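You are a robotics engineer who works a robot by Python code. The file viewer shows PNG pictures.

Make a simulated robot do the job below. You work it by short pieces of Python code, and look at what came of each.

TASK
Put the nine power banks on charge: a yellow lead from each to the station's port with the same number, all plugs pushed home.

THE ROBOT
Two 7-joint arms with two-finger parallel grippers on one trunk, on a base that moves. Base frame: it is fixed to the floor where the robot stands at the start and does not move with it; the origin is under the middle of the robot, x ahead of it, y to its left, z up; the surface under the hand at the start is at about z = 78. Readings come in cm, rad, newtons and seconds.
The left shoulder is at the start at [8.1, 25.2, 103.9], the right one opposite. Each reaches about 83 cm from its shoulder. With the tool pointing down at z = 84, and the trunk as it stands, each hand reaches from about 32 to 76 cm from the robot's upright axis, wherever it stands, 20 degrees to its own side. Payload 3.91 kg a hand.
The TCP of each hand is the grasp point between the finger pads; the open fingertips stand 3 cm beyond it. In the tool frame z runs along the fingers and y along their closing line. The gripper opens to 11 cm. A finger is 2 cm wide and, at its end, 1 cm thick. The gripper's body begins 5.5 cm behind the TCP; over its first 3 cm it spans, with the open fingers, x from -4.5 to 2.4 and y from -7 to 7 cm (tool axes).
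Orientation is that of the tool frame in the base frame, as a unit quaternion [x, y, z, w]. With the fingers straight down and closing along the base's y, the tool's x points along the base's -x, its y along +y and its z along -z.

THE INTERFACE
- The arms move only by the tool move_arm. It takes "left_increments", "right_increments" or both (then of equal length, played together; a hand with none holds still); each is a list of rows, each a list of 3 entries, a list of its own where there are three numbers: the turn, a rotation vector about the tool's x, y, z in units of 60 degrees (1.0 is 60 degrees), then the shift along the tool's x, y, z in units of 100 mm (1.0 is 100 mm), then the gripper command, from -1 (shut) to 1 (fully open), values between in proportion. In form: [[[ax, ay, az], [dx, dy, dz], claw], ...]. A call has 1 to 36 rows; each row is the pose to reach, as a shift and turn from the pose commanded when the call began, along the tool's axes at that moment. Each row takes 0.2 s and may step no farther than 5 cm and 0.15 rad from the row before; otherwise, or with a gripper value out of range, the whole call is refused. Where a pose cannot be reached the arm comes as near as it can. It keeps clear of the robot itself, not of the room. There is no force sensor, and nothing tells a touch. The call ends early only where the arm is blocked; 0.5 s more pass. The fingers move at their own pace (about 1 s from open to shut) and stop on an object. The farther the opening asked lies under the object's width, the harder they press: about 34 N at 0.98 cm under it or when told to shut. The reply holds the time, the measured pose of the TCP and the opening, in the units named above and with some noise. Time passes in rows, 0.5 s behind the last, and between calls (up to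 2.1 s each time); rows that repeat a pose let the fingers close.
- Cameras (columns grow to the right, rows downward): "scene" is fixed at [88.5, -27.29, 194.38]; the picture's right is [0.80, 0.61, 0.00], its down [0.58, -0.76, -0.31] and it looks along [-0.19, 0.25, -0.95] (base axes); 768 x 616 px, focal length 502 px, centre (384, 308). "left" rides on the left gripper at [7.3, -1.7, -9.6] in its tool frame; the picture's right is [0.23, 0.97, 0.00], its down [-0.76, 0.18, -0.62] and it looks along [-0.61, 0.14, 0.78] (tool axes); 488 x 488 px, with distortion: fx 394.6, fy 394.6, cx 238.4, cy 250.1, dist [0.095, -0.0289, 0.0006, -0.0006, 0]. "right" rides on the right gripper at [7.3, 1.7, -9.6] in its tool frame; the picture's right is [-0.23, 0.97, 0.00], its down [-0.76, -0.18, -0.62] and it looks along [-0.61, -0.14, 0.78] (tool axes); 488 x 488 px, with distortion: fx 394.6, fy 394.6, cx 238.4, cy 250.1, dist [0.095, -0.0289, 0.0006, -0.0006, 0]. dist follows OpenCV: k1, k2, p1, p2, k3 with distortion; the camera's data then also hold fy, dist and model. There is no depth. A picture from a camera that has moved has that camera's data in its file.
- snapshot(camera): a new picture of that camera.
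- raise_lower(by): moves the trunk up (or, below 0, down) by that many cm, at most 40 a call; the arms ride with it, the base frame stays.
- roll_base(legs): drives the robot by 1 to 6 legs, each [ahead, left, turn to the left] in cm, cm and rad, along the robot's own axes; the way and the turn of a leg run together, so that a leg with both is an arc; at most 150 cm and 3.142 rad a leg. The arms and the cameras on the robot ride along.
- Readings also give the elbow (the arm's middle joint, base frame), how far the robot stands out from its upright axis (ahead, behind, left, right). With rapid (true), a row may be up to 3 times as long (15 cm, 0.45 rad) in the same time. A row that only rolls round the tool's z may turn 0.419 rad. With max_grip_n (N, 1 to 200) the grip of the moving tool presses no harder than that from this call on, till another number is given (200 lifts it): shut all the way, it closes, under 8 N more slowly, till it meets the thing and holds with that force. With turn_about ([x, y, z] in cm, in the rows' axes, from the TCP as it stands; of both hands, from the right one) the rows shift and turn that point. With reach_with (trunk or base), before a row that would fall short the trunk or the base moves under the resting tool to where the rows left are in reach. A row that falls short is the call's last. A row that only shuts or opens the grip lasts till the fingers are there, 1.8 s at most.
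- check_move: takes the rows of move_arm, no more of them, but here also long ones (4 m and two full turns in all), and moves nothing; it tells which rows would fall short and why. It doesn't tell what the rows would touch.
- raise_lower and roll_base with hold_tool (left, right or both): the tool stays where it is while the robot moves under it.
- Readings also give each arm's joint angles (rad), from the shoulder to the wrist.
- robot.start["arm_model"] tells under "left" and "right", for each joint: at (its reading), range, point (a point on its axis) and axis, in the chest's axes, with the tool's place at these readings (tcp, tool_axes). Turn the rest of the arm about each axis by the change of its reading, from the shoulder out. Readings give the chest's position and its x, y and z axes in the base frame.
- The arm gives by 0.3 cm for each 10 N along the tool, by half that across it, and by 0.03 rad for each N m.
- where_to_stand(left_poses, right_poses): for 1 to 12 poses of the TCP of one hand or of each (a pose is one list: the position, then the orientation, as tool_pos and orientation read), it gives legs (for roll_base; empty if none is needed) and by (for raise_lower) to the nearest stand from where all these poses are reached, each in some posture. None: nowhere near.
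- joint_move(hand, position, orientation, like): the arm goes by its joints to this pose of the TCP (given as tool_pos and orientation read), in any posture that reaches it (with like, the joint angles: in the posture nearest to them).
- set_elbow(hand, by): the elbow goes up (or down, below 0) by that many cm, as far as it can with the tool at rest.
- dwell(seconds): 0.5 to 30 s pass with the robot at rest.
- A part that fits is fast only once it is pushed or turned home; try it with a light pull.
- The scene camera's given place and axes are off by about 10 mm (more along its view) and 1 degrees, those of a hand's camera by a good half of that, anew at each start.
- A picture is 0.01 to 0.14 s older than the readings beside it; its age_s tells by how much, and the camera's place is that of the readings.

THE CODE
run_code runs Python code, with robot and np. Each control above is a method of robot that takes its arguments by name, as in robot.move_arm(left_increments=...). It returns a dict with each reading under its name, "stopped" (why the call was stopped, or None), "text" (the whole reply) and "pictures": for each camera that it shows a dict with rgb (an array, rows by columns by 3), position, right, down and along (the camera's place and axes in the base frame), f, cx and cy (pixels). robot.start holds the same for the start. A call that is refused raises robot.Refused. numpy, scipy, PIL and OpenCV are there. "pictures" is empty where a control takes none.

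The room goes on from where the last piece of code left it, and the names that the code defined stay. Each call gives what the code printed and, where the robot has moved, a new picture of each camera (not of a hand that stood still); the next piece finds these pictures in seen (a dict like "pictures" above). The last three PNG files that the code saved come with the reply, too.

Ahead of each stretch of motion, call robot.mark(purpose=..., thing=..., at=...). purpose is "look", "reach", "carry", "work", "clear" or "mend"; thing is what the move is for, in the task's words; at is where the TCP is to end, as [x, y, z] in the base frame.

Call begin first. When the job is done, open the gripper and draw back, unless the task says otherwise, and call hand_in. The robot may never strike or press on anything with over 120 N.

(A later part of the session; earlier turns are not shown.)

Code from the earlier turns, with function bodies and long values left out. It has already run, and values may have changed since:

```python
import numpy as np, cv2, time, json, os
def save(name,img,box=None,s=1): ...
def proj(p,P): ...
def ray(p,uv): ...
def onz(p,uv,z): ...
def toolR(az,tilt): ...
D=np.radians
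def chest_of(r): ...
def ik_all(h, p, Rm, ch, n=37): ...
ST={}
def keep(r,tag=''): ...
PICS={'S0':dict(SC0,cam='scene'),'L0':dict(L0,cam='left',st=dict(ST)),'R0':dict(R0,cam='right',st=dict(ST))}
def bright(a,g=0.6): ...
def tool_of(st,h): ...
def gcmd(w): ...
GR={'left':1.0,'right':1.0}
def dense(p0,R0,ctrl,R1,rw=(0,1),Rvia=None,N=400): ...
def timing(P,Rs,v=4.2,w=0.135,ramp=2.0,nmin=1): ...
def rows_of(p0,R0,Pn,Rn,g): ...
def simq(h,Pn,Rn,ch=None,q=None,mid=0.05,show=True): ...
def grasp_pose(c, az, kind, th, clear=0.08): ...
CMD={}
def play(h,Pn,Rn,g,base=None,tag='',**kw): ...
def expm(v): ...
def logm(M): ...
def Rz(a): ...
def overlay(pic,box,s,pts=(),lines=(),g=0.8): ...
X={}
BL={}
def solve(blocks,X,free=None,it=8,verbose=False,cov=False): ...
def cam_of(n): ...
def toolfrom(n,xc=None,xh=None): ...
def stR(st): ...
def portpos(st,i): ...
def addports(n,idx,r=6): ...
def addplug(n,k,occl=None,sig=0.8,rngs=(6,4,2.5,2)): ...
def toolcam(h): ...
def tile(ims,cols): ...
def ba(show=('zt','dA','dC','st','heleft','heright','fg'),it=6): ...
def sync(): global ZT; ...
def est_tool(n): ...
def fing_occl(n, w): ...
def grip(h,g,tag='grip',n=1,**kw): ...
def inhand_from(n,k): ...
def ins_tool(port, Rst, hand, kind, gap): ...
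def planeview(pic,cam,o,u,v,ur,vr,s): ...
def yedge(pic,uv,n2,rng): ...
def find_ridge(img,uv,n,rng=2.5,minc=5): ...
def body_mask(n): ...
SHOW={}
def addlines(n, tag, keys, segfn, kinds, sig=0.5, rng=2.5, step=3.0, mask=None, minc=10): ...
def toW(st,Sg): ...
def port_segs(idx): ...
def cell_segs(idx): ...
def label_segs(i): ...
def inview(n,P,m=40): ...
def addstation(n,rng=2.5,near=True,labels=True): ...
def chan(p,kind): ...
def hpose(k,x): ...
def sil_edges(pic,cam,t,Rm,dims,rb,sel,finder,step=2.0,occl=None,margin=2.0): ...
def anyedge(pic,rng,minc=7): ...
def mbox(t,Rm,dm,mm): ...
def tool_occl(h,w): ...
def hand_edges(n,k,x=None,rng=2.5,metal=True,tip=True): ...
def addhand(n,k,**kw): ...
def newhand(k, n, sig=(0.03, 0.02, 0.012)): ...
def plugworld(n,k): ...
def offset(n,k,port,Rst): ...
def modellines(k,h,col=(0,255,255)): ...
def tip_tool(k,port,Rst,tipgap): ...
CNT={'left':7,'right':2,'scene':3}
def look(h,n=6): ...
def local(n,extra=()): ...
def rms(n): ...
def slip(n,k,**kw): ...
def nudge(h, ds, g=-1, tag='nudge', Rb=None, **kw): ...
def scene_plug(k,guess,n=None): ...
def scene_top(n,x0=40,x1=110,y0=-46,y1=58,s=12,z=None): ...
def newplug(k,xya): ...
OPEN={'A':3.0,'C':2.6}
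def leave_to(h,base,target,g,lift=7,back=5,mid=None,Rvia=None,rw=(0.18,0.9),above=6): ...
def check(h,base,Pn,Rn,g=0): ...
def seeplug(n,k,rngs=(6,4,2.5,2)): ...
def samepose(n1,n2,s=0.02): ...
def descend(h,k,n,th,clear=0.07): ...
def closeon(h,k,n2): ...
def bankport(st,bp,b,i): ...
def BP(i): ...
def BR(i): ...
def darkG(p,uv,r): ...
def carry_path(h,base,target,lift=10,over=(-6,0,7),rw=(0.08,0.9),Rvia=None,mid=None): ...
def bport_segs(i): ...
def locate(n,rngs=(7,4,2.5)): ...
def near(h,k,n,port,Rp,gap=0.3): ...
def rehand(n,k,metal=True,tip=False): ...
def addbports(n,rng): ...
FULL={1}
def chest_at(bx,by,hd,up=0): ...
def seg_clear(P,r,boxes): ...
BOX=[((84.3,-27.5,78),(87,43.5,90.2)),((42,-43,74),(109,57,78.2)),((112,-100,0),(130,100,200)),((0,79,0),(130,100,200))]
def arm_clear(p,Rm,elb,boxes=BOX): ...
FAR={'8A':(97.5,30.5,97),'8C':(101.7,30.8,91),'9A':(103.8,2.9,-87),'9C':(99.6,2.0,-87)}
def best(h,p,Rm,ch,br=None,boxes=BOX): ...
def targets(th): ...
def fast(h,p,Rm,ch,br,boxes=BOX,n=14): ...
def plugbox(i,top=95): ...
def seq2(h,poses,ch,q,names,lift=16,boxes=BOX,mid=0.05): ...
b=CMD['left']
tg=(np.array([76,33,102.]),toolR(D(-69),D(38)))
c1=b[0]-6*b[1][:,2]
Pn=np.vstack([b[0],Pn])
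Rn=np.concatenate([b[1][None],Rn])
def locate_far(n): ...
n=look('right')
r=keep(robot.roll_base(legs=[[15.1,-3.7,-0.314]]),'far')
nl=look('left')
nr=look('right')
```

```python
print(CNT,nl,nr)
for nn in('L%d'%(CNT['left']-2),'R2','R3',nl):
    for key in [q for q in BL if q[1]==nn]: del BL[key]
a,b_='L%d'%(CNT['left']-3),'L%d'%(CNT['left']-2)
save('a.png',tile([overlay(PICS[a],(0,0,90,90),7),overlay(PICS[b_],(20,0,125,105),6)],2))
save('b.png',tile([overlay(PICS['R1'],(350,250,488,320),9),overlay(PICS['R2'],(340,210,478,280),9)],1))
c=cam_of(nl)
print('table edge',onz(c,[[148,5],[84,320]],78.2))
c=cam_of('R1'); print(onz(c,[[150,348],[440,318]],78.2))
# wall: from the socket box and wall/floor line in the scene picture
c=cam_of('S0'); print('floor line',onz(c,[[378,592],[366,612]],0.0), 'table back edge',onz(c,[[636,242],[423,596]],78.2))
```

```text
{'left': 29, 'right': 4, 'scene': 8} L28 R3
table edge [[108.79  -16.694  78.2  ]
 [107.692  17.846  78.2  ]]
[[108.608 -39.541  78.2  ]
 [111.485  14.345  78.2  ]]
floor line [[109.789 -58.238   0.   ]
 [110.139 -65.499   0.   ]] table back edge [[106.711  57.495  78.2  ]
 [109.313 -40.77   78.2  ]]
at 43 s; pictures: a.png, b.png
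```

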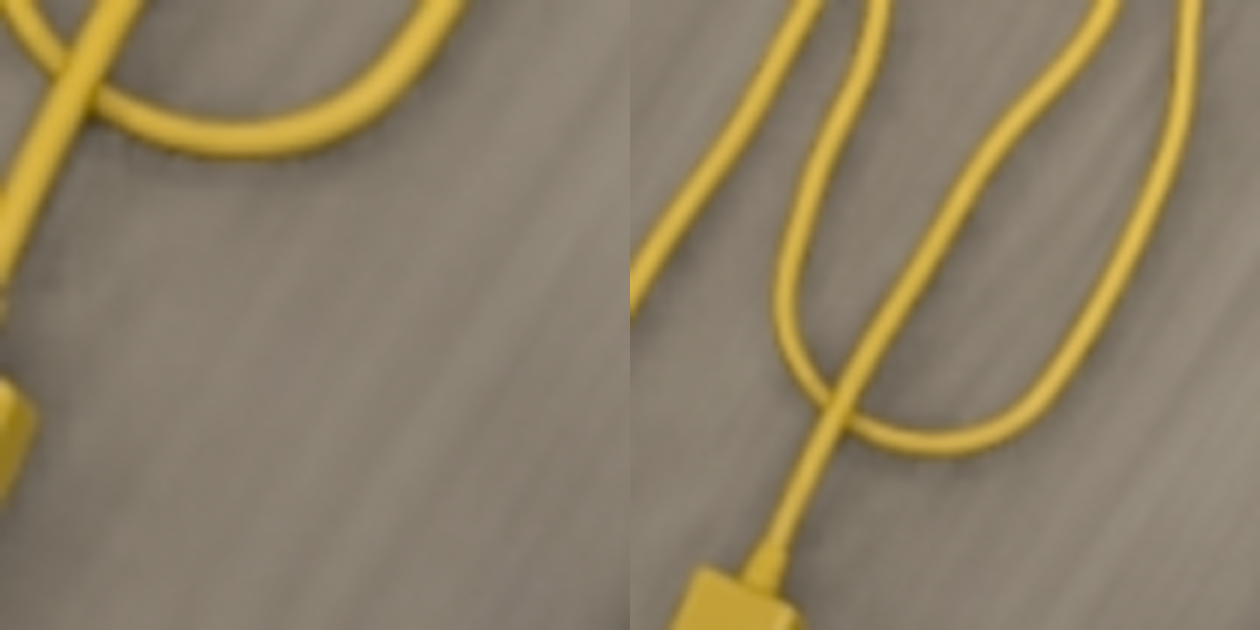

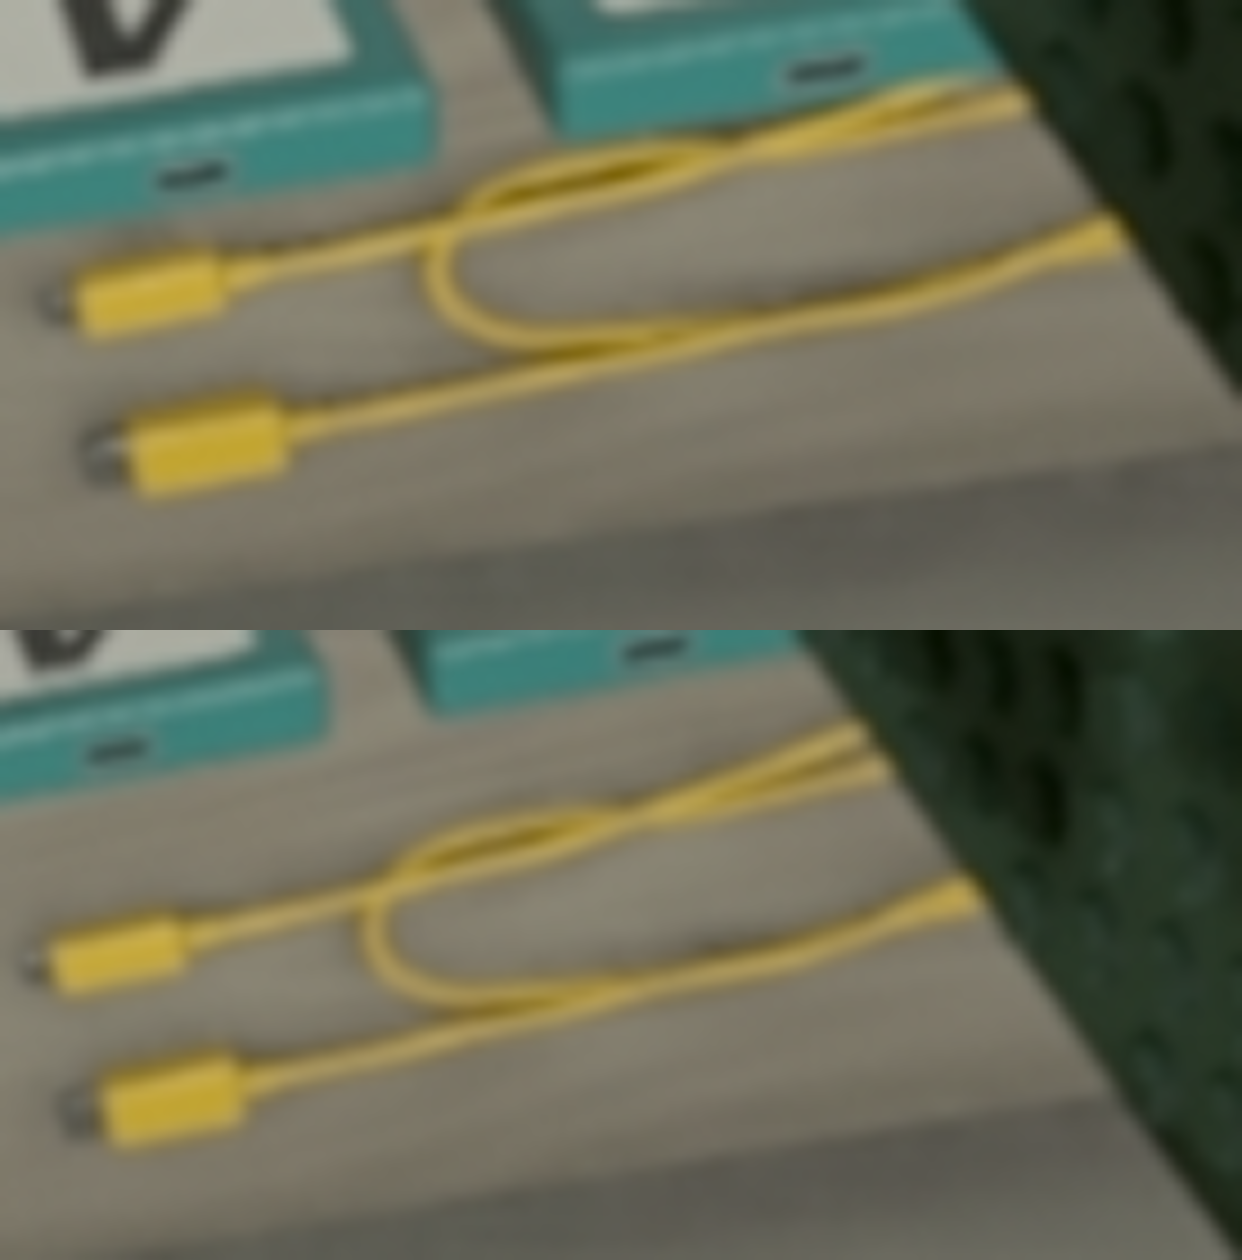

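```python
save('a.png',tile([overlay(PICS['R2'],(170,300,260,380),6),overlay(PICS['R3'],(335,230,425,310),6),overlay(PICS['S0'],(430,510,520,590),6),overlay(PICS['S0'],(320,536,410,616),6,g=.45)],2))
```

```text
at 43 s; pictures: a.png
```

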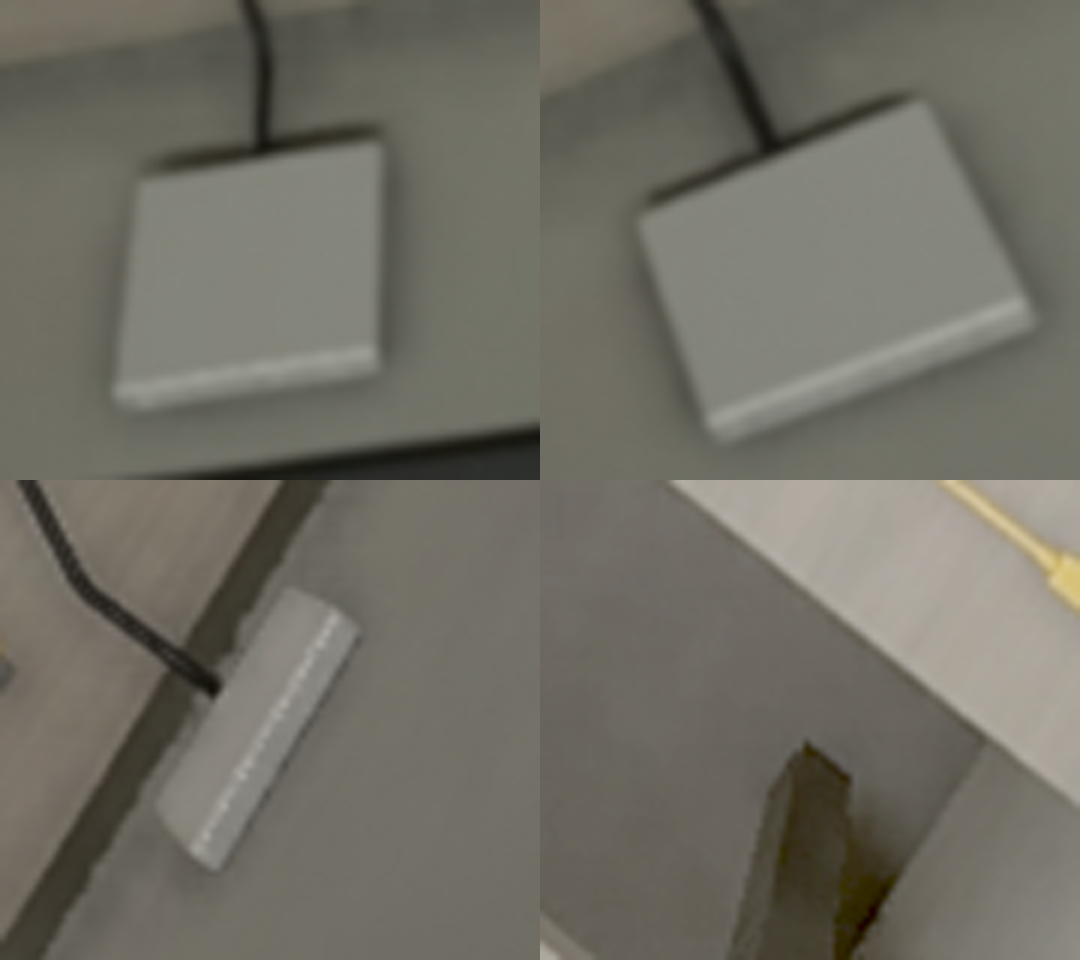

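```python
def tri(obs):
    A=np.zeros((3,3)); b=np.zeros(3)
    for n,uv in obs:
        c=cam_of(n); d=ray(c,uv)[0]; M=np.eye(3)-np.outer(d,d); A+=M; b+=M@c['position']
    P=np.linalg.solve(A,b); return P,[np.round(proj(cam_of(n),P)[0]-uv,1) for n,uv in obs]
f=lambda x0,y0,X_,Y_:np.array([x0+(X_+.5)/6-.5,y0+(Y_+.5)/6-.5])
print(tri([('R2',f(170,300,378,372)),('R3',f(335,230,1036-540,325)),('S0',f(430,510,361,630-480))]))
print(tri([('R2',f(170,300,120,410)),('R3',f(335,230,718-540,445)),('S0',f(430,510,216,872-480))]))
print(onz(cam_of('S0'),[f(320,536,988-540,740-480),f(320,536,890-540,880-480)],0.0))
print(onz(cam_of('S0'),[f(430,510,280,2),f(430,510,0,440)],78.2))
```

```text
(array([110.98 , -23.305,  92.192]), [array([ 0.7, -0.1]), array([-1. ,  0.6]), array([-0.1, -0.3])])
(array([111.136, -31.67 ,  92.179]), [array([0.5, 0.1]), array([-0.6,  0.1]), array([-0.1, -0.1])])
[[111.889 -51.66    0.   ]
 [111.633 -60.74    0.   ]]
[[109.032 -20.466  78.2  ]
 [109.021 -37.999  78.2  ]]
at 43 s; pictures: none, as the robot has not moved
```

```python
BOX[2]=((110.2,-100,0),(130,100,200))
for k,v in FAR.items(): newplug(k,[v[0],v[1],D(v[2])])
TH={'9C':D(40)}
pg,Rg=grasp_pose(X['p9C'][:2],X['p9C'][2],'C',TH['9C'],0.07)
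b=tool_of(ST,'left'); CMD['left']=b
Pn,Rn=timing(*dense(b[0],b[1],[pg+[0,0,16],pg+[0,0,8]],Rg))
check('left',b,Pn,Rn)
o=simq('left',np.vstack([Pn,pg+[0,0,4],pg]),list(Rn)+[Rg,Rg],show=False); print([round(arm_clear(p,Rg,x[3][3]),1) for p,x in zip(np.vstack([Pn,pg+[0,0,4],pg]),o)],o[-1][3][3])
r=play('left',Pn,Rn,GR['left'],base=b,tag='view9C'); print(ST['left_elbow'])
o=simq('left',[pg+[0,0,6],pg+[0,0,3],pg],[Rg]*3,mid=0); print(arm_clear(pg,Rg,o[-1][3][3]))
n=look('left'); seeplug(n,'9C')
save('a.png',bright(PICS[n]['rgb'],.8),(0,0,488,380),2.6)
```

```text
rows 8 sim err 0.00 min margins [1.16 1.2  1.67 1.19 1.13 0.36 0.61] end q [ 1.47  0.8  -0.9   1.23  1.7  -1.25  2.14] elbow [ 72.  31. 102.] wrist [ 99.  16. 104.]
every row is in reach
[np.float64(6.9), np.float64(6.6), np.float64(6.2), np.float64(5.9), np.float64(5.6), np.float64(5.4), np.float64(5.3), np.float64(5.3), np.float64(3.1), np.float64(0.1)] [71.192 28.867 99.391]
view9C rows 8 t 45.3 pos [99.44  3.31 89.02] err [-0.08 -0.23 -0.2 ] rot [ 0.007 -0.001  0.005] w 2.57 q [1.422, 0.775, -0.81, 1.236, 1.635, -1.29, 2.155] chest [34.5, -7.37, 114.79]
[71.62, 30.05, 101.34]
[99.5  3.5 87.2] [ 1.4   0.76 -0.81  1.2   1.64 -1.27  2.11] err 0.00 mg 0.74 elb [ 71.  30. 100.] wr [ 99.  16. 102.]
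[99.5  3.5 84.2] [ 1.37  0.74 -0.81  1.15  1.64 -1.23  2.06] err 0.00 mg 0.78 elb [71. 29. 99.] wr [99. 16. 99.]
[99.5  3.5 81.2] [ 1.33  0.71 -0.82  1.09  1.63 -1.2   2.  ] err 0.00 mg 0.81 elb [71. 28. 98.] wr [99. 16. 96.]
-0.35329553374585476
L29 9C [99.526  1.954] az -84.4 30 {'rd': 0.8, 'plug': 0.12}
at 45 s; pictures: scene, left, a.png
```

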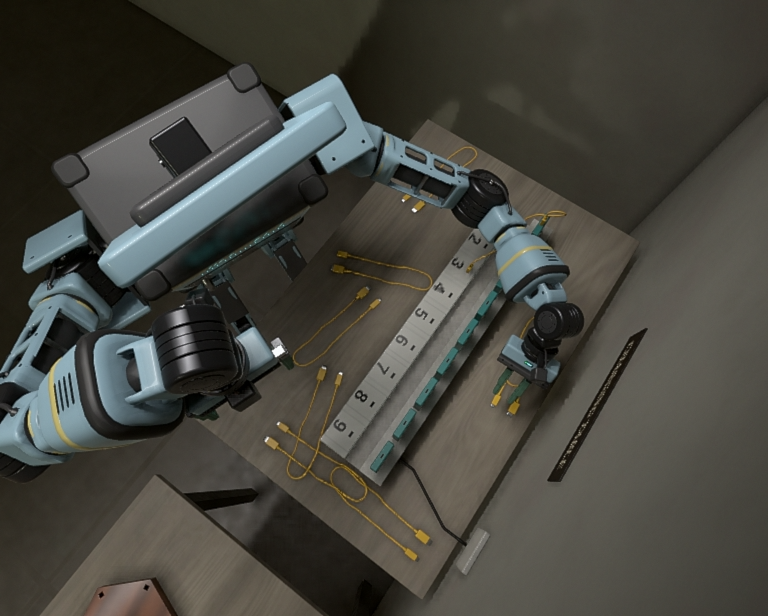

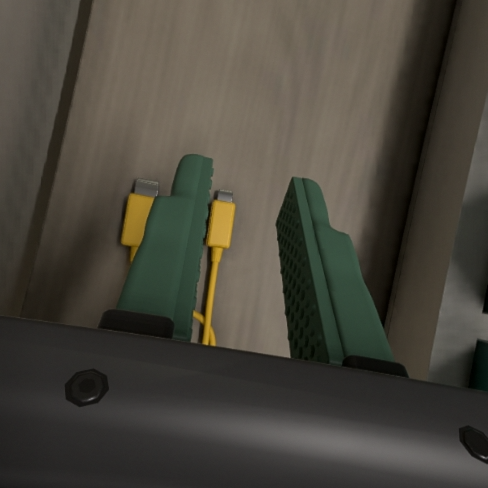

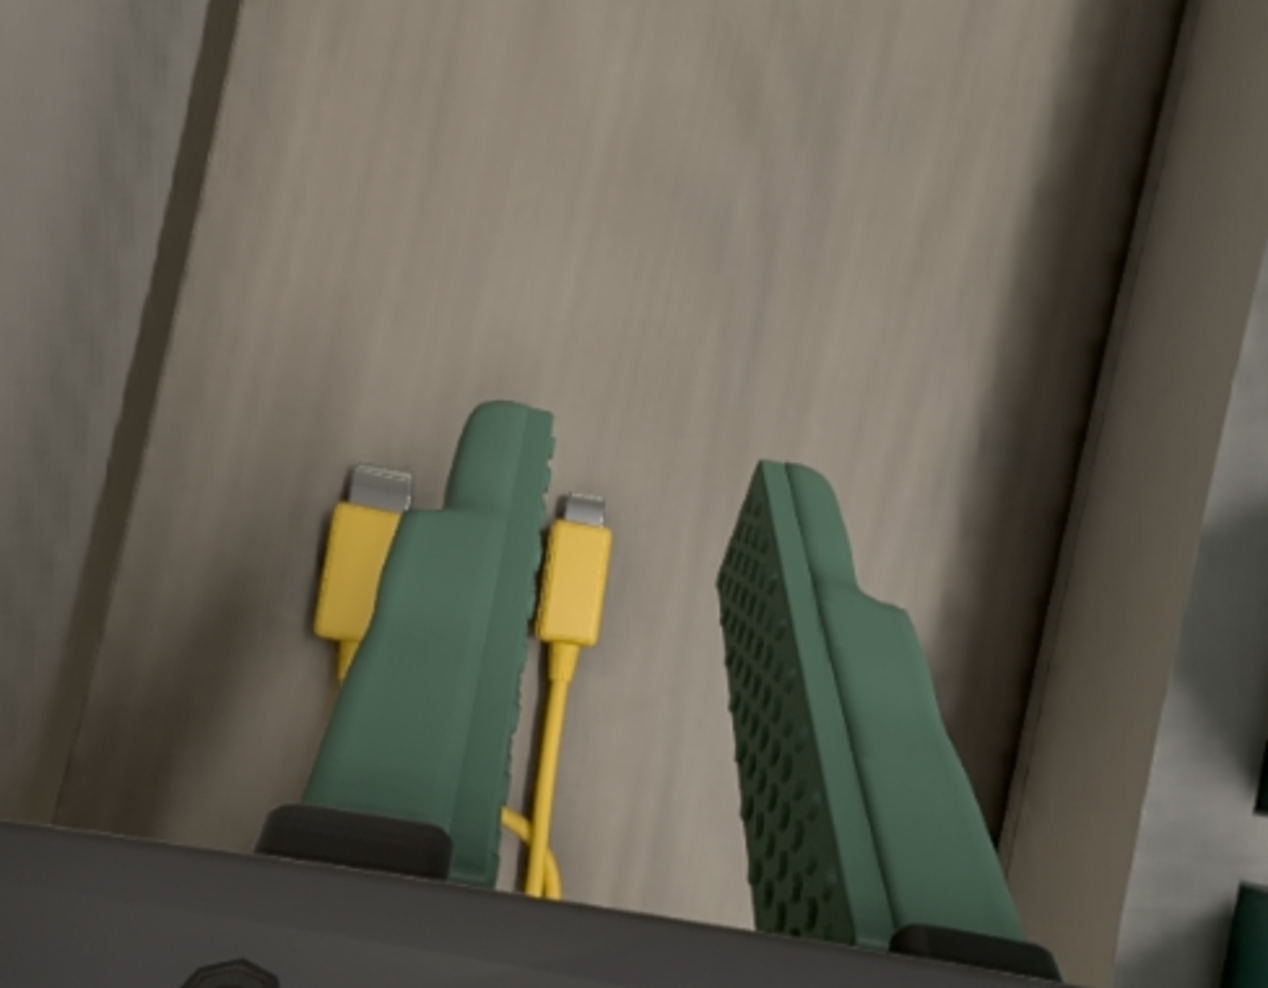

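```python
pg,Rg=grasp_pose(X['p9C'][:2],X['p9C'][2],'C',TH['9C'],0.07)
for x in ik_all('left',pg,Rg,chest_of(ST),24):
    if x[0][5]<0 and x[2][2]>96: print(x[0].round(2),x[2].round(0),'mg %.2f'%x[1].min(),'clear %.1f'%arm_clear(pg,Rg,x[2]))
r=keep(robot.set_elbow(hand='left',by=10),'elbow'); print(ST['left_elbow'],ST['left_joint angles'],ST['left_tool_pos'],ST['time_s'])
o=simq('left',[pg+[0,0,6],pg+[0,0,3],pg],[Rg]*3,mid=0); print(arm_clear(pg,Rg,o[-1][3][3]))
```

```text
[ 2.15 -0.02  2.52  1.14 -1.53 -1.22  0.81] [ 76.   7. 115.] mg 0.05 clear 5.3
[ 2.11 -0.07  2.4   1.14 -1.43 -1.29  0.81] [ 76.   5. 114.] mg 0.16 clear 4.9
[ 2.06 -0.12  2.29  1.14 -1.32 -1.36  0.83] [ 75.   4. 113.] mg 0.28 clear 4.5
[ 2.   -0.16  2.17  1.14 -1.22 -1.43  0.85] [ 75.   3. 111.] mg 0.24 clear 4.0
[ 1.95 -0.19  2.05  1.14 -1.11 -1.5   0.88] [ 74.   2. 110.] mg 0.21 clear 3.5
[ 1.88 -0.22  1.92  1.14 -1.01 -1.56  0.92] [ 74.   2. 108.] mg 0.18 clear 3.0
[ 1.82 -0.24  1.79  1.14 -0.9  -1.62  0.96] [ 73.   1. 106.] mg 0.16 clear 2.4
[ 1.75 -0.25  1.66  1.14 -0.78 -1.68  1.01] [ 72.   1. 104.] mg 0.15 clear 1.9
[ 1.68 -0.25  1.54  1.14 -0.67 -1.73  1.06] [ 72.   1. 102.] mg 0.15 clear 1.2
[ 1.61 -0.25  1.41  1.14 -0.55 -1.77  1.12] [ 71.   2. 101.] mg 0.15 clear 0.5
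[ 1.54 -0.23  1.28  1.14 -0.43 -1.8   1.19] [71.  2. 99.] mg 0.17 clear -0.2
[ 1.47 -0.21  1.15  1.14 -0.3  -1.83  1.26] [70.  3. 97.] mg 0.18 clear -0.8
[ 1.29  0.71 -0.75  1.14  1.57 -1.19  2.06] [70. 29. 97.] mg 0.81 clear -0.8
[ 1.36  0.75 -0.91  1.14  1.68 -1.12  2.06] [71. 29. 99.] mg 0.89 clear -0.1
[ 1.44  0.79 -1.08  1.14  1.8  -1.05  2.05] [ 71.  30. 101.] mg 0.96 clear 0.6
[ 1.52  0.82 -1.25  1.14  1.92 -0.98  2.02] [ 72.  30. 103.] mg 0.95 clear 1.3
[ 1.62  0.83 -1.44  1.14  2.05 -0.91  1.99] [ 73.  31. 104.] mg 0.82 clear 1.9
[ 1.72  0.84 -1.62  1.14  2.19 -0.85  1.94] [ 73.  30. 106.] mg 0.68 clear 2.5
[ 1.82  0.83 -1.81  1.14  2.34 -0.79  1.87] [ 74.  30. 108.] mg 0.52 clear 3.0
[ 1.92  0.8  -1.99  1.14  2.5  -0.74  1.79] [ 74.  29. 110.] mg 0.36 clear 3.6
[ 2.    0.77 -2.16  1.14  2.68 -0.7   1.7 ] [ 75.  29. 111.] mg 0.18 clear 4.1
[-1.14  2.37  0.98  1.14  2.68 -0.7   1.7 ] [ 75.  29. 111.] mg 0.01 clear 4.1
[73.67, 31.63, 110.92] [1.916, 0.883, -1.714, 1.234, 2.215, -0.934, 2.011] [99.45, 3.32, 89.07] 47.3
[99.4  3.5 87.2] [ 1.88  0.89 -1.72  1.24  2.21 -0.87  2.03] err 0.00 mg 0.65 elb [ 73.  32. 110.] wr [ 98.  16. 102.]
[99.4  3.5 84.2] [ 1.82  0.86 -1.71  1.19  2.23 -0.84  1.97] err 0.00 mg 0.63 elb [ 73.  31. 109.] wr [98. 16. 99.]
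[99.4  3.5 81.2] [ 1.76  0.83 -1.7   1.13  2.25 -0.82  1.91] err 0.00 mg 0.61 elb [ 74.  30. 107.] wr [98. 16. 96.]
2.7565060304039353
at 47 s; pictures: scene
```

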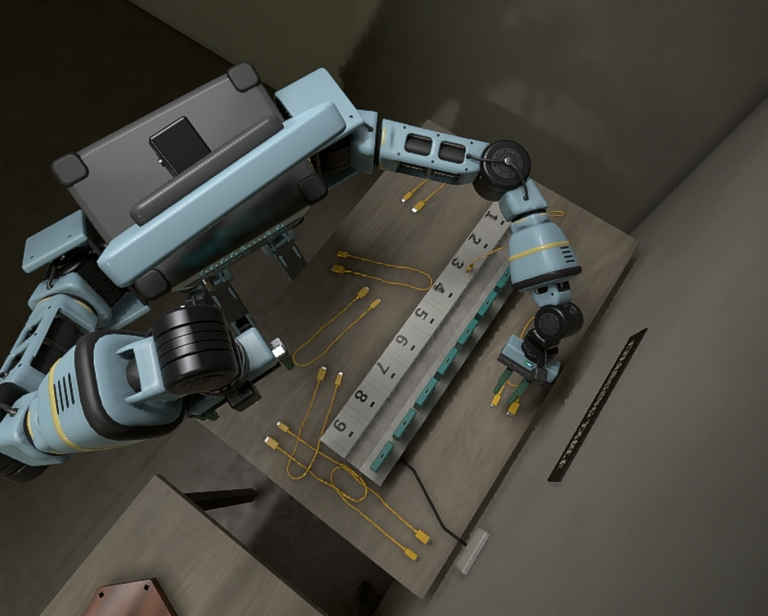

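```python
def descend(h,k,n,th,clear=0.07,azb=0.0):
    sync(); pg,Rg=grasp_pose(X['p'+k][:2],X['p'+k][2]+azb,k[1],th,clear); b=est_tool(n)
    hgt=b[0][2]-pg[2]
    Pn,Rn=timing(*dense(b[0],b[1],[pg+[0,0,hgt*0.5],pg],Rg,rw=(0,0.7)),v=1.3 if hgt<4.5 else 2.4)
    Pn=np.vstack([Pn[:-1],pg+[0,0,0.05],pg]); Rn=np.concatenate([Rn,Rn[-1:]])
    play(h,Pn,Rn,GR[h],base=b,tag='down'+k)
    n2=look(h); seeplug(n2,k); fr={'c'+n,'c'+n2,'p'+k}; solve([q for q in BL.values() if fr&set(q[0])],X,free=fr)
    b=est_tool(n2); pg,Rg=grasp_pose(X['p'+k][:2],X['p'+k][2]+azb,k[1],th,0)
    print('corner off (along, across, up)',(b[0]+b[1]@[-1,0,3]-pg-Rg@[-1,0,3])@Rz(X['p'+k][2]),'rot',logm(b[1]@Rg.T),'elbow',ST[h+'_elbow']); return n2
def closeon(h,k,n2,sig=(0.04,0.02,0.012)):
    grip(h,-1,'shut'+k); n3=look(h); samepose(n2,n3); newhand(k,n2,sig)
    fr={'c'+n2,'c'+n3,'p'+k,'h'+k}
    for rng in(5,2.5,2):
        addhand(n3,k,rng=rng); solve([q for q in BL.values() if fr&set(q[0])],X,free=fr)
    print('in hand',X['h'+k],hpose(k,X['h'+k])[0],rms(n3))
    box=(205,115,295,265) if h=='left' else (185,115,275,265)
    save('a.png',tile([overlay(PICS[n2],box,5,[(SHOW['plug',n2],(255,0,0))]),overlay(PICS[n3],box,5,[(SHOW['hand',n3],(255,0,0))],modellines(k,h))],2)); return n3
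robot.mark(purpose='reach',thing='small plug of a lead behind the rack',at=[float(v) for v in pg])
n2=descend('left','9C',n,TH['9C'],0.08)
```

```text
down9C rows 7 t 48.9 pos [99.48  3.87 81.64] err [0.1  0.38 0.41] rot [-0.006  0.002 -0.004] w 2.57 q [1.765, 0.834, -1.703, 1.129, 2.267, -0.833, 1.89] chest [34.57, -7.3, 115.1]
L30 9C [99.524  1.959] az -84.7 71 {'rd': 0.91, 'plug': 0.36}
corner off (along, across, up) [-0.187  0.066  0.488] rot [-0.005  0.001 -0.002] elbow [73.77, 30.21, 107.15]
at 49 s; pictures: scene, left
```

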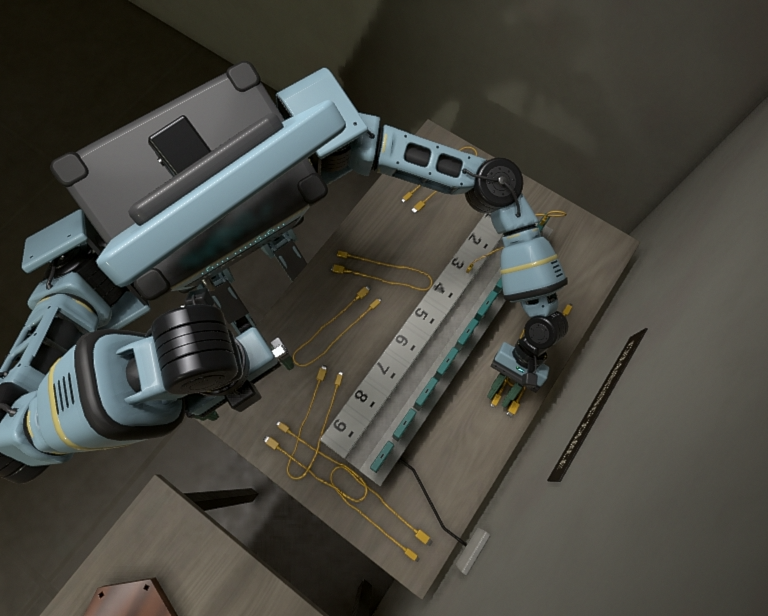

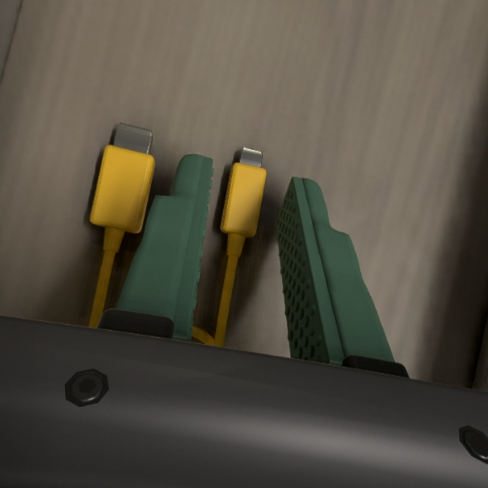

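```python
def corner_off(n,k,th,azb=0.0):
    b=est_tool(n); pg,Rg=grasp_pose(X['p'+k][:2],X['p'+k][2]+azb,k[1],th,0); return (b[0]+b[1]@[-1,0,3]-pg-Rg@[-1,0,3])@Rz(X['p'+k][2])
def trim(h,k,n,th,clear=0.08,azb=0.0):
    e=corner_off(n,k,th,azb)-[0,0,clear]; d=-Rz(X['p'+k][2])@e
    nudge(h,[d*0.7,d,d],g=GR[h],tag='trim'+k); n2=look(h); seeplug(n2,k)
    fr={'c'+n,'c'+n2,'p'+k}; solve([q for q in BL.values() if fr&set(q[0])],X,free=fr); print('corner off',corner_off(n2,k,th,azb)); return n2
n2=trim('left','9C',n2,TH['9C'])
if corner_off(n2,'9C',TH['9C'])[2]<0.24: n3=closeon('left','9C',n2)
```

```text
trim9C rows 3 t 49.6 pos [99.37  3.55 81.04] err [0.04 0.25 0.22] rot [-0.005  0.001 -0.004] w 2.57 q [1.754, 0.827, -1.702, 1.126, 2.265, -0.826, 1.888] chest [34.57, -7.3, 115.1]
L31 9C [99.511  1.995] az -84.7 74 {'rd': 1.15, 'plug': 0.35}
corner off [ 0.064 -0.075 -0.092]
shut9C t 50.2 w 1.17 [99.37, 3.55, 81.04]
raw in-hand [-0.474 -0.074  2.866] [0.003 0.    0.001]
in hand [-0.015 -0.006  0.018 -0.     0.005 -0.002] [-0.474  0.006  2.842] {'rd': 1.07, 'same': 0.28, 'hand': 0.61}
at 50 s; pictures: scene, left, a.png
```

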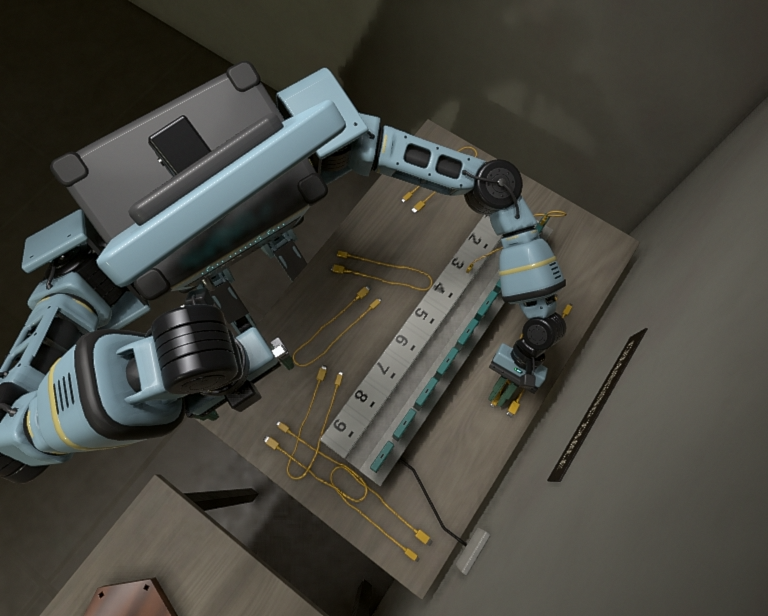

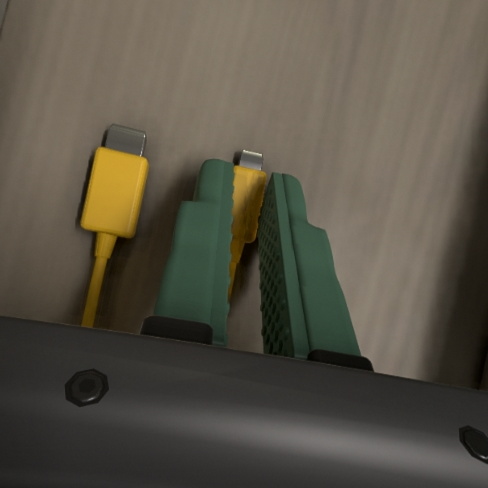

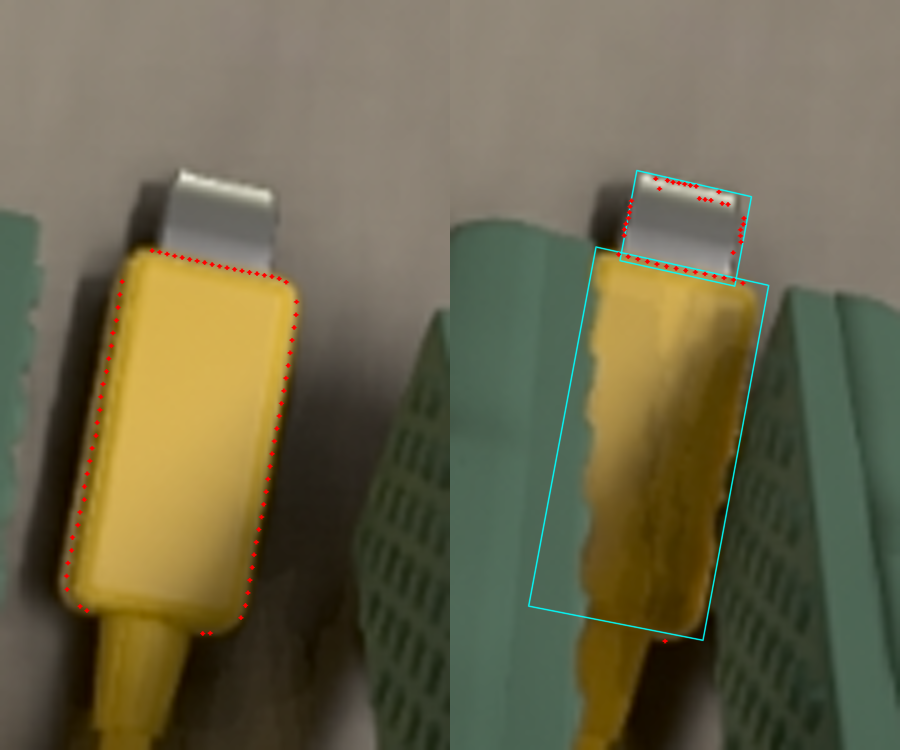

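```python
def seated(n,k,bank=None,port=None):
    h=PICS[n]['cam']; kind=k[1]
    def fn(xc,xh,xk,dm,st,*a):
        tp,tR=toolfrom(n,xc,xh); t,Rm=hpose(k,xk); P=tp+tR@(t+Rm[:,0]*dm[0]/2)
        c=portpos(st,port) if port else bankport(st,a[0],a[1],bank)
        return ((P-c)@stR(st))[:2]/0.025
    BL['seat',n]=(['c'+n,'he'+h,'h'+k,'d'+kind,'st']+([] if port else ['bp','b%d'%bank]),fn,0)
print([(k,PICS[k]['st']['time_s']) for k in PICS if k[0]=='L'])
seated('L12','2A',port=3); seated('L25','2C',bank=1)
for nn in(n,'L30',n2):
    addplug(nn,'9A',fing_occl(nn,2.57),rngs=(8,4,2.5,2))
del BL['rd',n3]
sd=ba(('zt','dA','dC','h9C','heleft','ebleft'))
print(hpose('9C',X['h9C'])[0],corner_off(n2,'9C',TH['9C']))
for k in(('rd',n),('rd','L30'),('rd',n2),('seat','L12'),('seat','L25')): print(k,BL[k][1](*[X[a] for a in BL[k][0]]).round(1))
# vision-only height of the camera at the grasp
for nn,k in(('L4','2A'),('L14','2C'),('L30','9C'),('L30','9A'),(n2,'9C'),(n2,'9A')):
    key=[q for q in BL if q[:3]==('plug',nn,k)]
    if not key: continue
    Y=dict(X); keys,fn,_=BL[key[0]]; solve([BL[key[0]],(['c'+nn],(lambda x0:lambda x:(x-x0)/[.001,.001,5,1e-4,1e-4,1e-4])(X['c'+nn]),0)],Y,free={'c'+nn,keys[1]})
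    print(nn,k,'dz',(Y['c'+nn]-X['c'+nn])[2].round(3))
```

```text
[('L0', 0.0), ('L1', 1.8), ('L2', 4.8), ('L3', 6.4), ('L4', 7.7), ('L5', 8.3), ('L6', 12.4), ('L7', 13.9), ('L8', 15.0), ('L9', 15.6), ('L10', 16.5), ('L11', 17.1), ('L12', 17.9), ('L13', 22.1), ('L14', 23.6), ('L15', 24.1), ('L16', 27.9), ('L17', 29.3), ('L18', 29.9), ('L19', 29.9), ('L20', 30.4), ('L21', 31.1), ('L22', 32.2), ('L23', 33.3), ('L24', 33.9), ('L25', 34.7), ('L26', 39.6), ('L27', 41.4), ('L28', 43.4), ('L29', 45.3), ('L30', 48.9), ('L31', 49.6), ('L32', 50.2)]
no fit L29 9A
zt [78.208] [0.035]
dA [2.746 1.641 0.75 ] [0.013 0.01  0.038]
dC [2.53  1.231 0.696] [0.016 0.01  0.047]
h9C [ 0.007 -0.005 -0.023  0.     0.001 -0.003] [0.022 0.021 0.048 0.012 0.012 0.01 ]
heleft [-0.443 -0.016  0.386 -0.    -0.008 -0.007] [0.019 0.012 0.032 0.001 0.001 0.   ]
ebleft [-0.021] [0.092]
[-0.483  0.005  2.888] [ 0.052 -0.07  -0.07 ]
('rd', 'L29') [-0.8 -0.5 -1.2 -1.4 -0.2  0.5 -0.3  1.1  0.9  0.9 -0.  -0.5]
('rd', 'L30') [-1.1 -1.9 -0.9 -0.3 -0.6  0.7  0.2 -0.2  0.1  0.2  0.6 -0.7]
('rd', 'L31') [-1.  -0.9  0.4 -1.2 -0.2  0.   2.2  1.7  1.2  1.1  0.2  0.2]
('seat', 'L12') [ 0.1 -1.1]
('seat', 'L25') [-0.1 -0.1]
L4 2A dz 0.02
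L14 2C dz -0.146
L30 9C dz 0.11
L30 9A dz 0.001
L31 9C dz 0.037
L31 9A dz -0.025
at 50 s; pictures: none, as the robot has not moved
```

```python
def hand_clear(h,p,Rm,boxes):
    sg=-1 if h=='left' else 1
    P=[[7.6,1.7*sg,-10.2],[6,1.7*sg,-13]]; r=[2.6,1.5]
    for x in(-2.4,2.4):
        for y in np.linspace(-7,7,8):
            for z in(-5.5,-8,-10.5): P.append([x,y,z]); r.append(0)
    for y in(-2,0,2):
        for z in(-5.5,-9): P.append([-4.5,y,z]); r.append(0)
    return seg_clear(p+np.array(P)@Rm.T,np.array(r),boxes)
def stbox(i): c=portpos(X['st'],i); return ((c[0]-.5,c[1]-.9,81),(c[0]+.5,c[1]+.9,85.6))
PORTFULL={3}
def boxes(skip=()):
    return BOX+[((71.3,-28.5,78),(89.8,44,81.5)),((82,-28.5,78),(89.8,44,82.8))]+[plugbox(i,94) for i in FULL if ('B',i) not in skip]+[stbox(i) for i in PORTFULL if ('P',i) not in skip]
def check(h,base,Pn,Rn,g=0,skip=(),verbose=False):
    o=simq(h,Pn,Rn,show=False,mid=0.02); mg=np.min([x[2] for x in o],0); bx=boxes(skip)
    ca=[arm_clear(p,Rm,x[3][3],bx) for p,Rm,x in zip(Pn,Rn,o)]; chh=[hand_clear(h,p,Rm,bx) for p,Rm in zip(Pn,Rn)]
    ct=[seg_clear(p+np.array([[0,0,3],[1.2,0,4.8],[0,0,0]])@Rm.T,np.array([1.3,0.3,1.5]),bx) for p,Rm in zip(Pn,Rn)]
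    print('rows',len(Pn),'sim err %.2f'%max(x[1] for x in o),'margins',mg.round(2),'end q',o[-1][0].round(2),'elbow',o[-1][3][3].round(0))
    print(' clear arm %.1f (row %d) hand %.1f (row %d)'%(min(ca),np.argmin(ca),min(chh),np.argmin(chh)),'tips',np.round(ct).astype(int).tolist())
    t=robot.check_move(**{h+'_increments':rows_of(base[0],base[1],Pn,Rn,g)})['text']; print(' ',t)
    return 'every row is in reach' in t and min(ca)>0.8 and min(chh)>0.8
def settle(Pn,Rn): return np.vstack([Pn,Pn[-1]]),np.concatenate([Rn,Rn[-1:]])
b=est_tool(n2); tg=tip_tool('9C',BP(6),BR(6),2.0); print(tg[0])
Pn,Rn=carry_path('left',b,tg,lift=24,over=(5,0,9),rw=(0.15,0.9)); print(Pn.round(1)); ok=check('left',b,Pn,Rn,-1)
```

```text
[83.229 -0.065 95.565]
[[ 99.3   3.5  82.1]
 [ 99.2   3.4  85.3]
 [ 98.7   3.3  89.4]
 [ 97.7   3.   93.5]
 [ 96.4   2.6  96.6]
 [ 95.2   2.3  98.4]
 [ 94.1   2.   99.6]
 [ 93.1   1.7 100.4]
 [ 92.1   1.5 100.9]
 [ 91.1   1.3 101.3]
 [ 90.2   1.  101.4]
 [ 89.3   0.9 101.4]
 [ 88.4   0.7 101.3]
 [ 87.5   0.5 101.1]
 [ 86.7   0.4 100.7]
 [ 86.    0.2 100.2]
 [ 85.2   0.1  99.7]
 [ 84.5   0.   98.9]
 [ 83.9  -0.   98. ]
 [ 83.4  -0.1  96.6]
 [ 83.2  -0.1  95.6]]
rows 21 sim err 0.00 margins [0.64 1.17 0.55 0.16 0.62 0.4  0.76] end q [ 2.22  0.76 -2.02  2.35  0.64 -1.61  2.03] elbow [ 75.  28. 118.]
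 clear arm 3.4 (row 0) hand 2.8 (row 0) tips [0, 3, 8, 10, 9, 9, 9, 9, 8, 8, 7, 7, 7, 6, 6, 5, 5, 4, 3, 2, 1]
  every row is in reach
at 50 s; pictures: scene
```

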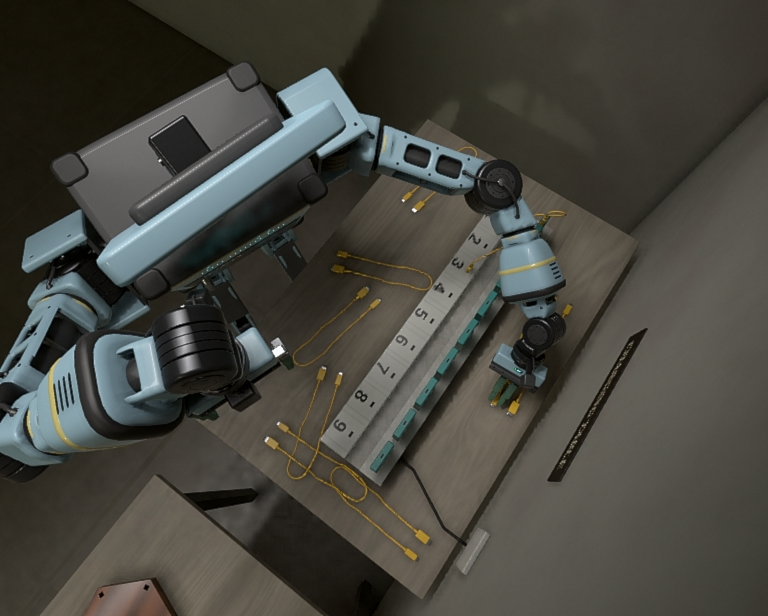

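```python
def locate(n,rngs=(7,4,2.5)):
    for rng in rngs:
        o=addstation(n,rng); local(n)
    for rng in(2.5,1.8):
        o2=addbports(n,rng)
        if o2: local(n)
    return o,o2
def report(n,k,port,Rp):
    o,a=offset(n,k,port,Rp); print(n,'offset',o,'tilt',a,rms(n)); return o,a
robot.mark(purpose='carry',thing='small plug to power bank 4',at=[float(v) for v in tg[0]-[0,0,2.6]])
Pn,Rn=settle(Pn,Rn); r=play('left',Pn,Rn,-1,base=b,tag='toB6')
n=look('left'); ns=look('scene',4); print(locate(n)); print('slip',slip(n,'9C',metal=False)); report(n,'9C',BP(6),BR(6))
save('a.png',overlay(PICS[n],(0,0,488,400),2.2,[(v,(255,0,0)) for k,v in SHOW.items() if k[1]==n and k[0]!='hand'],modellines('9C','left')))
save('b.png',bright(PICS[ns]['rgb']),(400,260,600,460),5)
```

```text
toB6 rows 22 t 54.9 pos [83.1   0.02 95.5 ] err [-0.13  0.08 -0.06] rot [-0.005 -0.003  0.002] w 1.17 q [2.393, 0.689, -2.208, 2.356, 0.688, -1.515, 2.166] chest [34.59, -7.31, 114.93]
([28, 42], [18, 0, 32])
slip [ 0.    -0.     0.003  0.     0.    -0.002]
L33 offset [-0.072  0.047  1.942] tilt [-0.004 -0.002  0.003] {'rd': 0.62, 'lab5': 0.14, 'lab6': 0.13, 'bpe5': 0.28, 'bpe7': 0.11}
at 55 s; pictures: scene, left, a.png, b.png
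```

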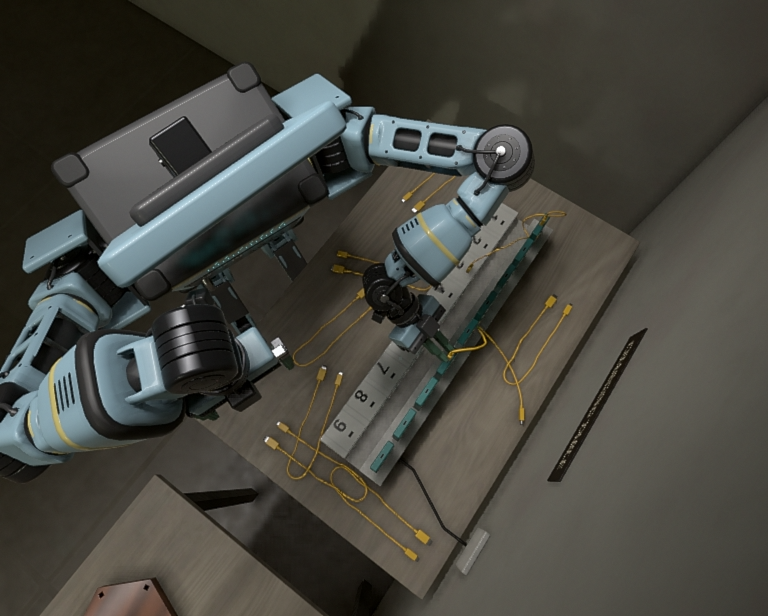

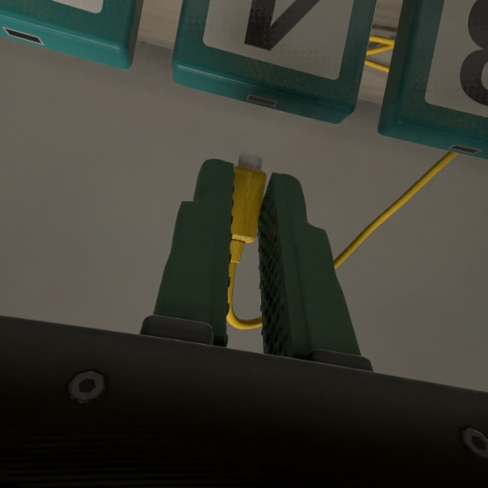

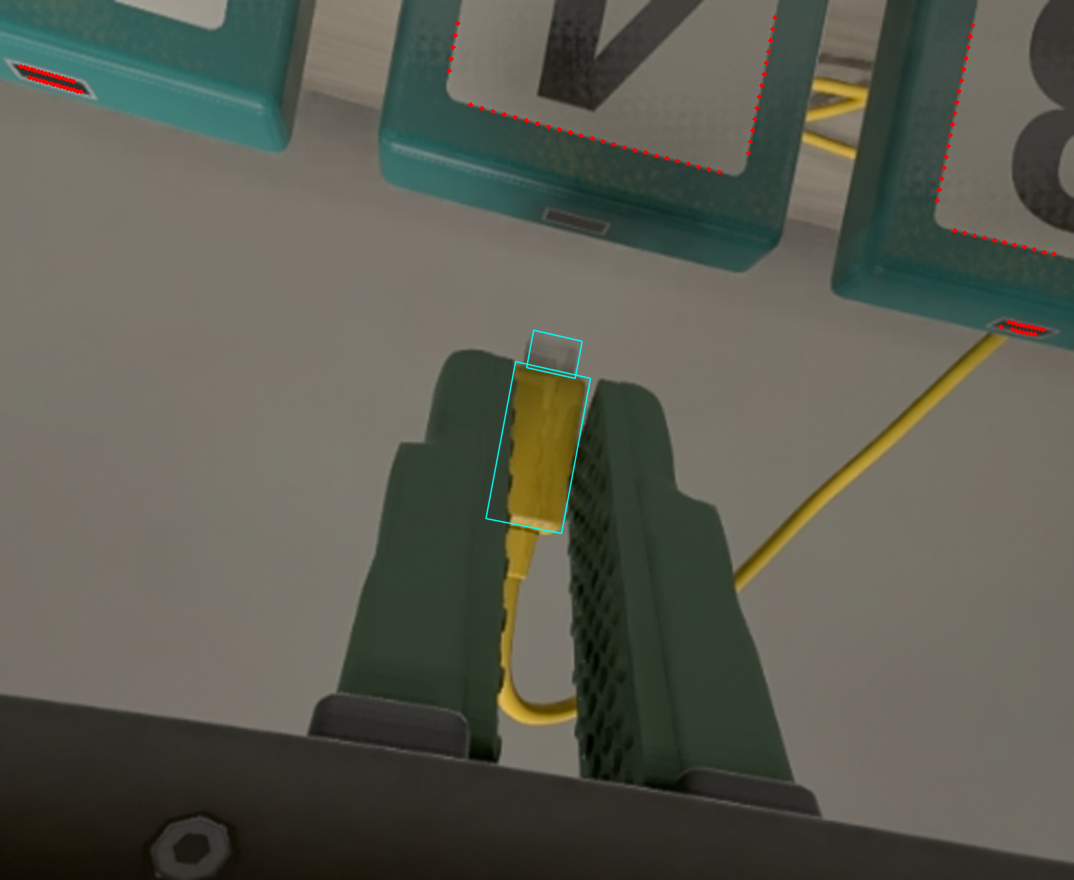

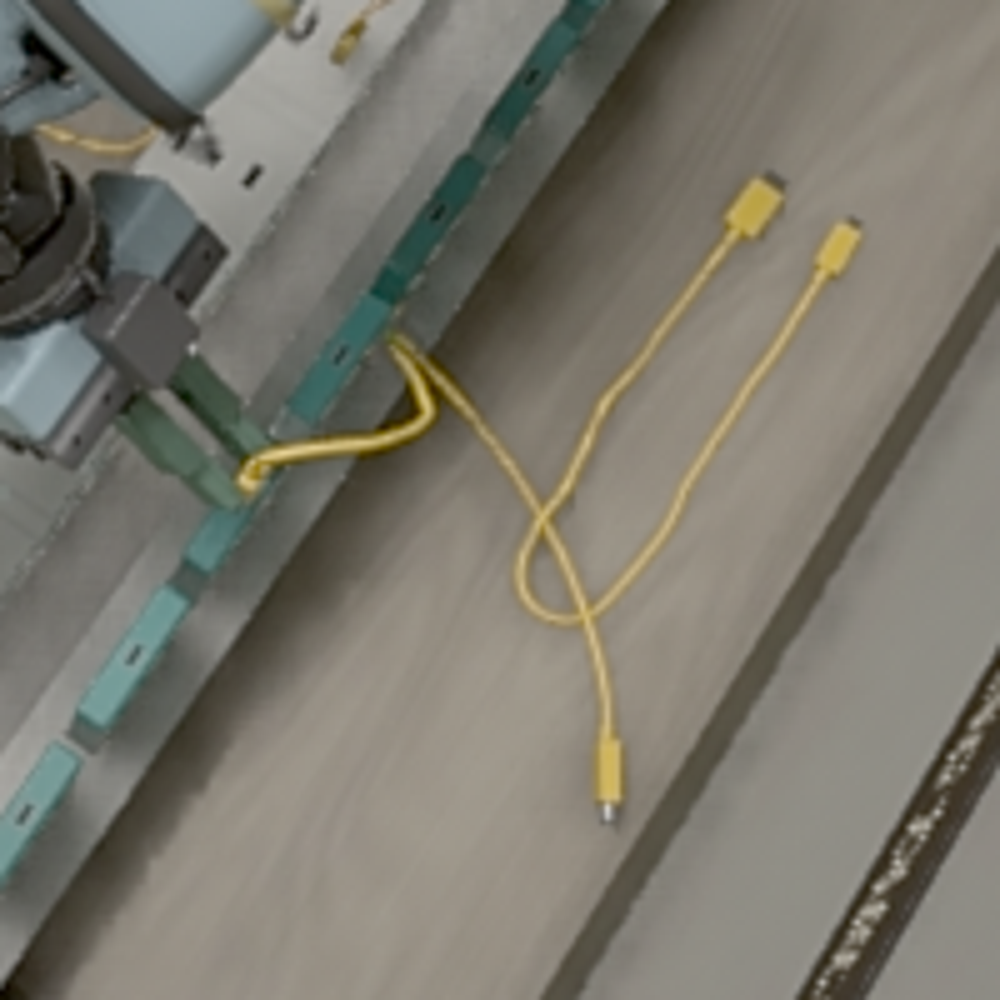

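```python
def near(h,k,n,port,Rp,gap=0.28):
    tp,tR=tip_tool(k,port,Rp,gap); b=est_tool(n); dz=tp[2]-b[0][2]
    fz=np.array([0.2,0.6,0.9,1,1]); fl=np.array([0.6,1,1,1,1])
    Pn=np.array([b[0]+(tp-b[0])*[a,a,z] for a,z in zip(fl,fz)]); rv=logm(b[1].T@tR); Rn=np.array([b[1]@expm(rv*a) for a in fl])
    play(h,Pn,Rn,-1,base=b,tag='near'+k)
    n=look(h); locate(n); report(n,k,port,Rp); return n
rehand(n,'9C',metal=False)
n=near('left','9C',n,BP(6),BR(6))
save('a.png',overlay(PICS[n],(190,100,320,230),8,[],modellines('9C','left')))
```

```text
near9C rows 5 t 56.3 pos [83.26  0.09 94.03] err [0.03 0.15 0.18] rot [ 0.004 -0.003 -0.004] w 1.17 q [2.32, 0.702, -2.18, 2.339, 0.639, -1.534, 2.138] chest [34.58, -7.4, 114.93]
L34 offset [0.142 0.059 0.432] tilt [ 0.005 -0.002 -0.003] {'rd': 0.97, 'lab5': 0.14, 'lab6': 0.11, 'lab7': 0.1, 'bpe5': 0.22, 'bpe7': 0.43}
at 56 s; pictures: scene, left, a.png
```

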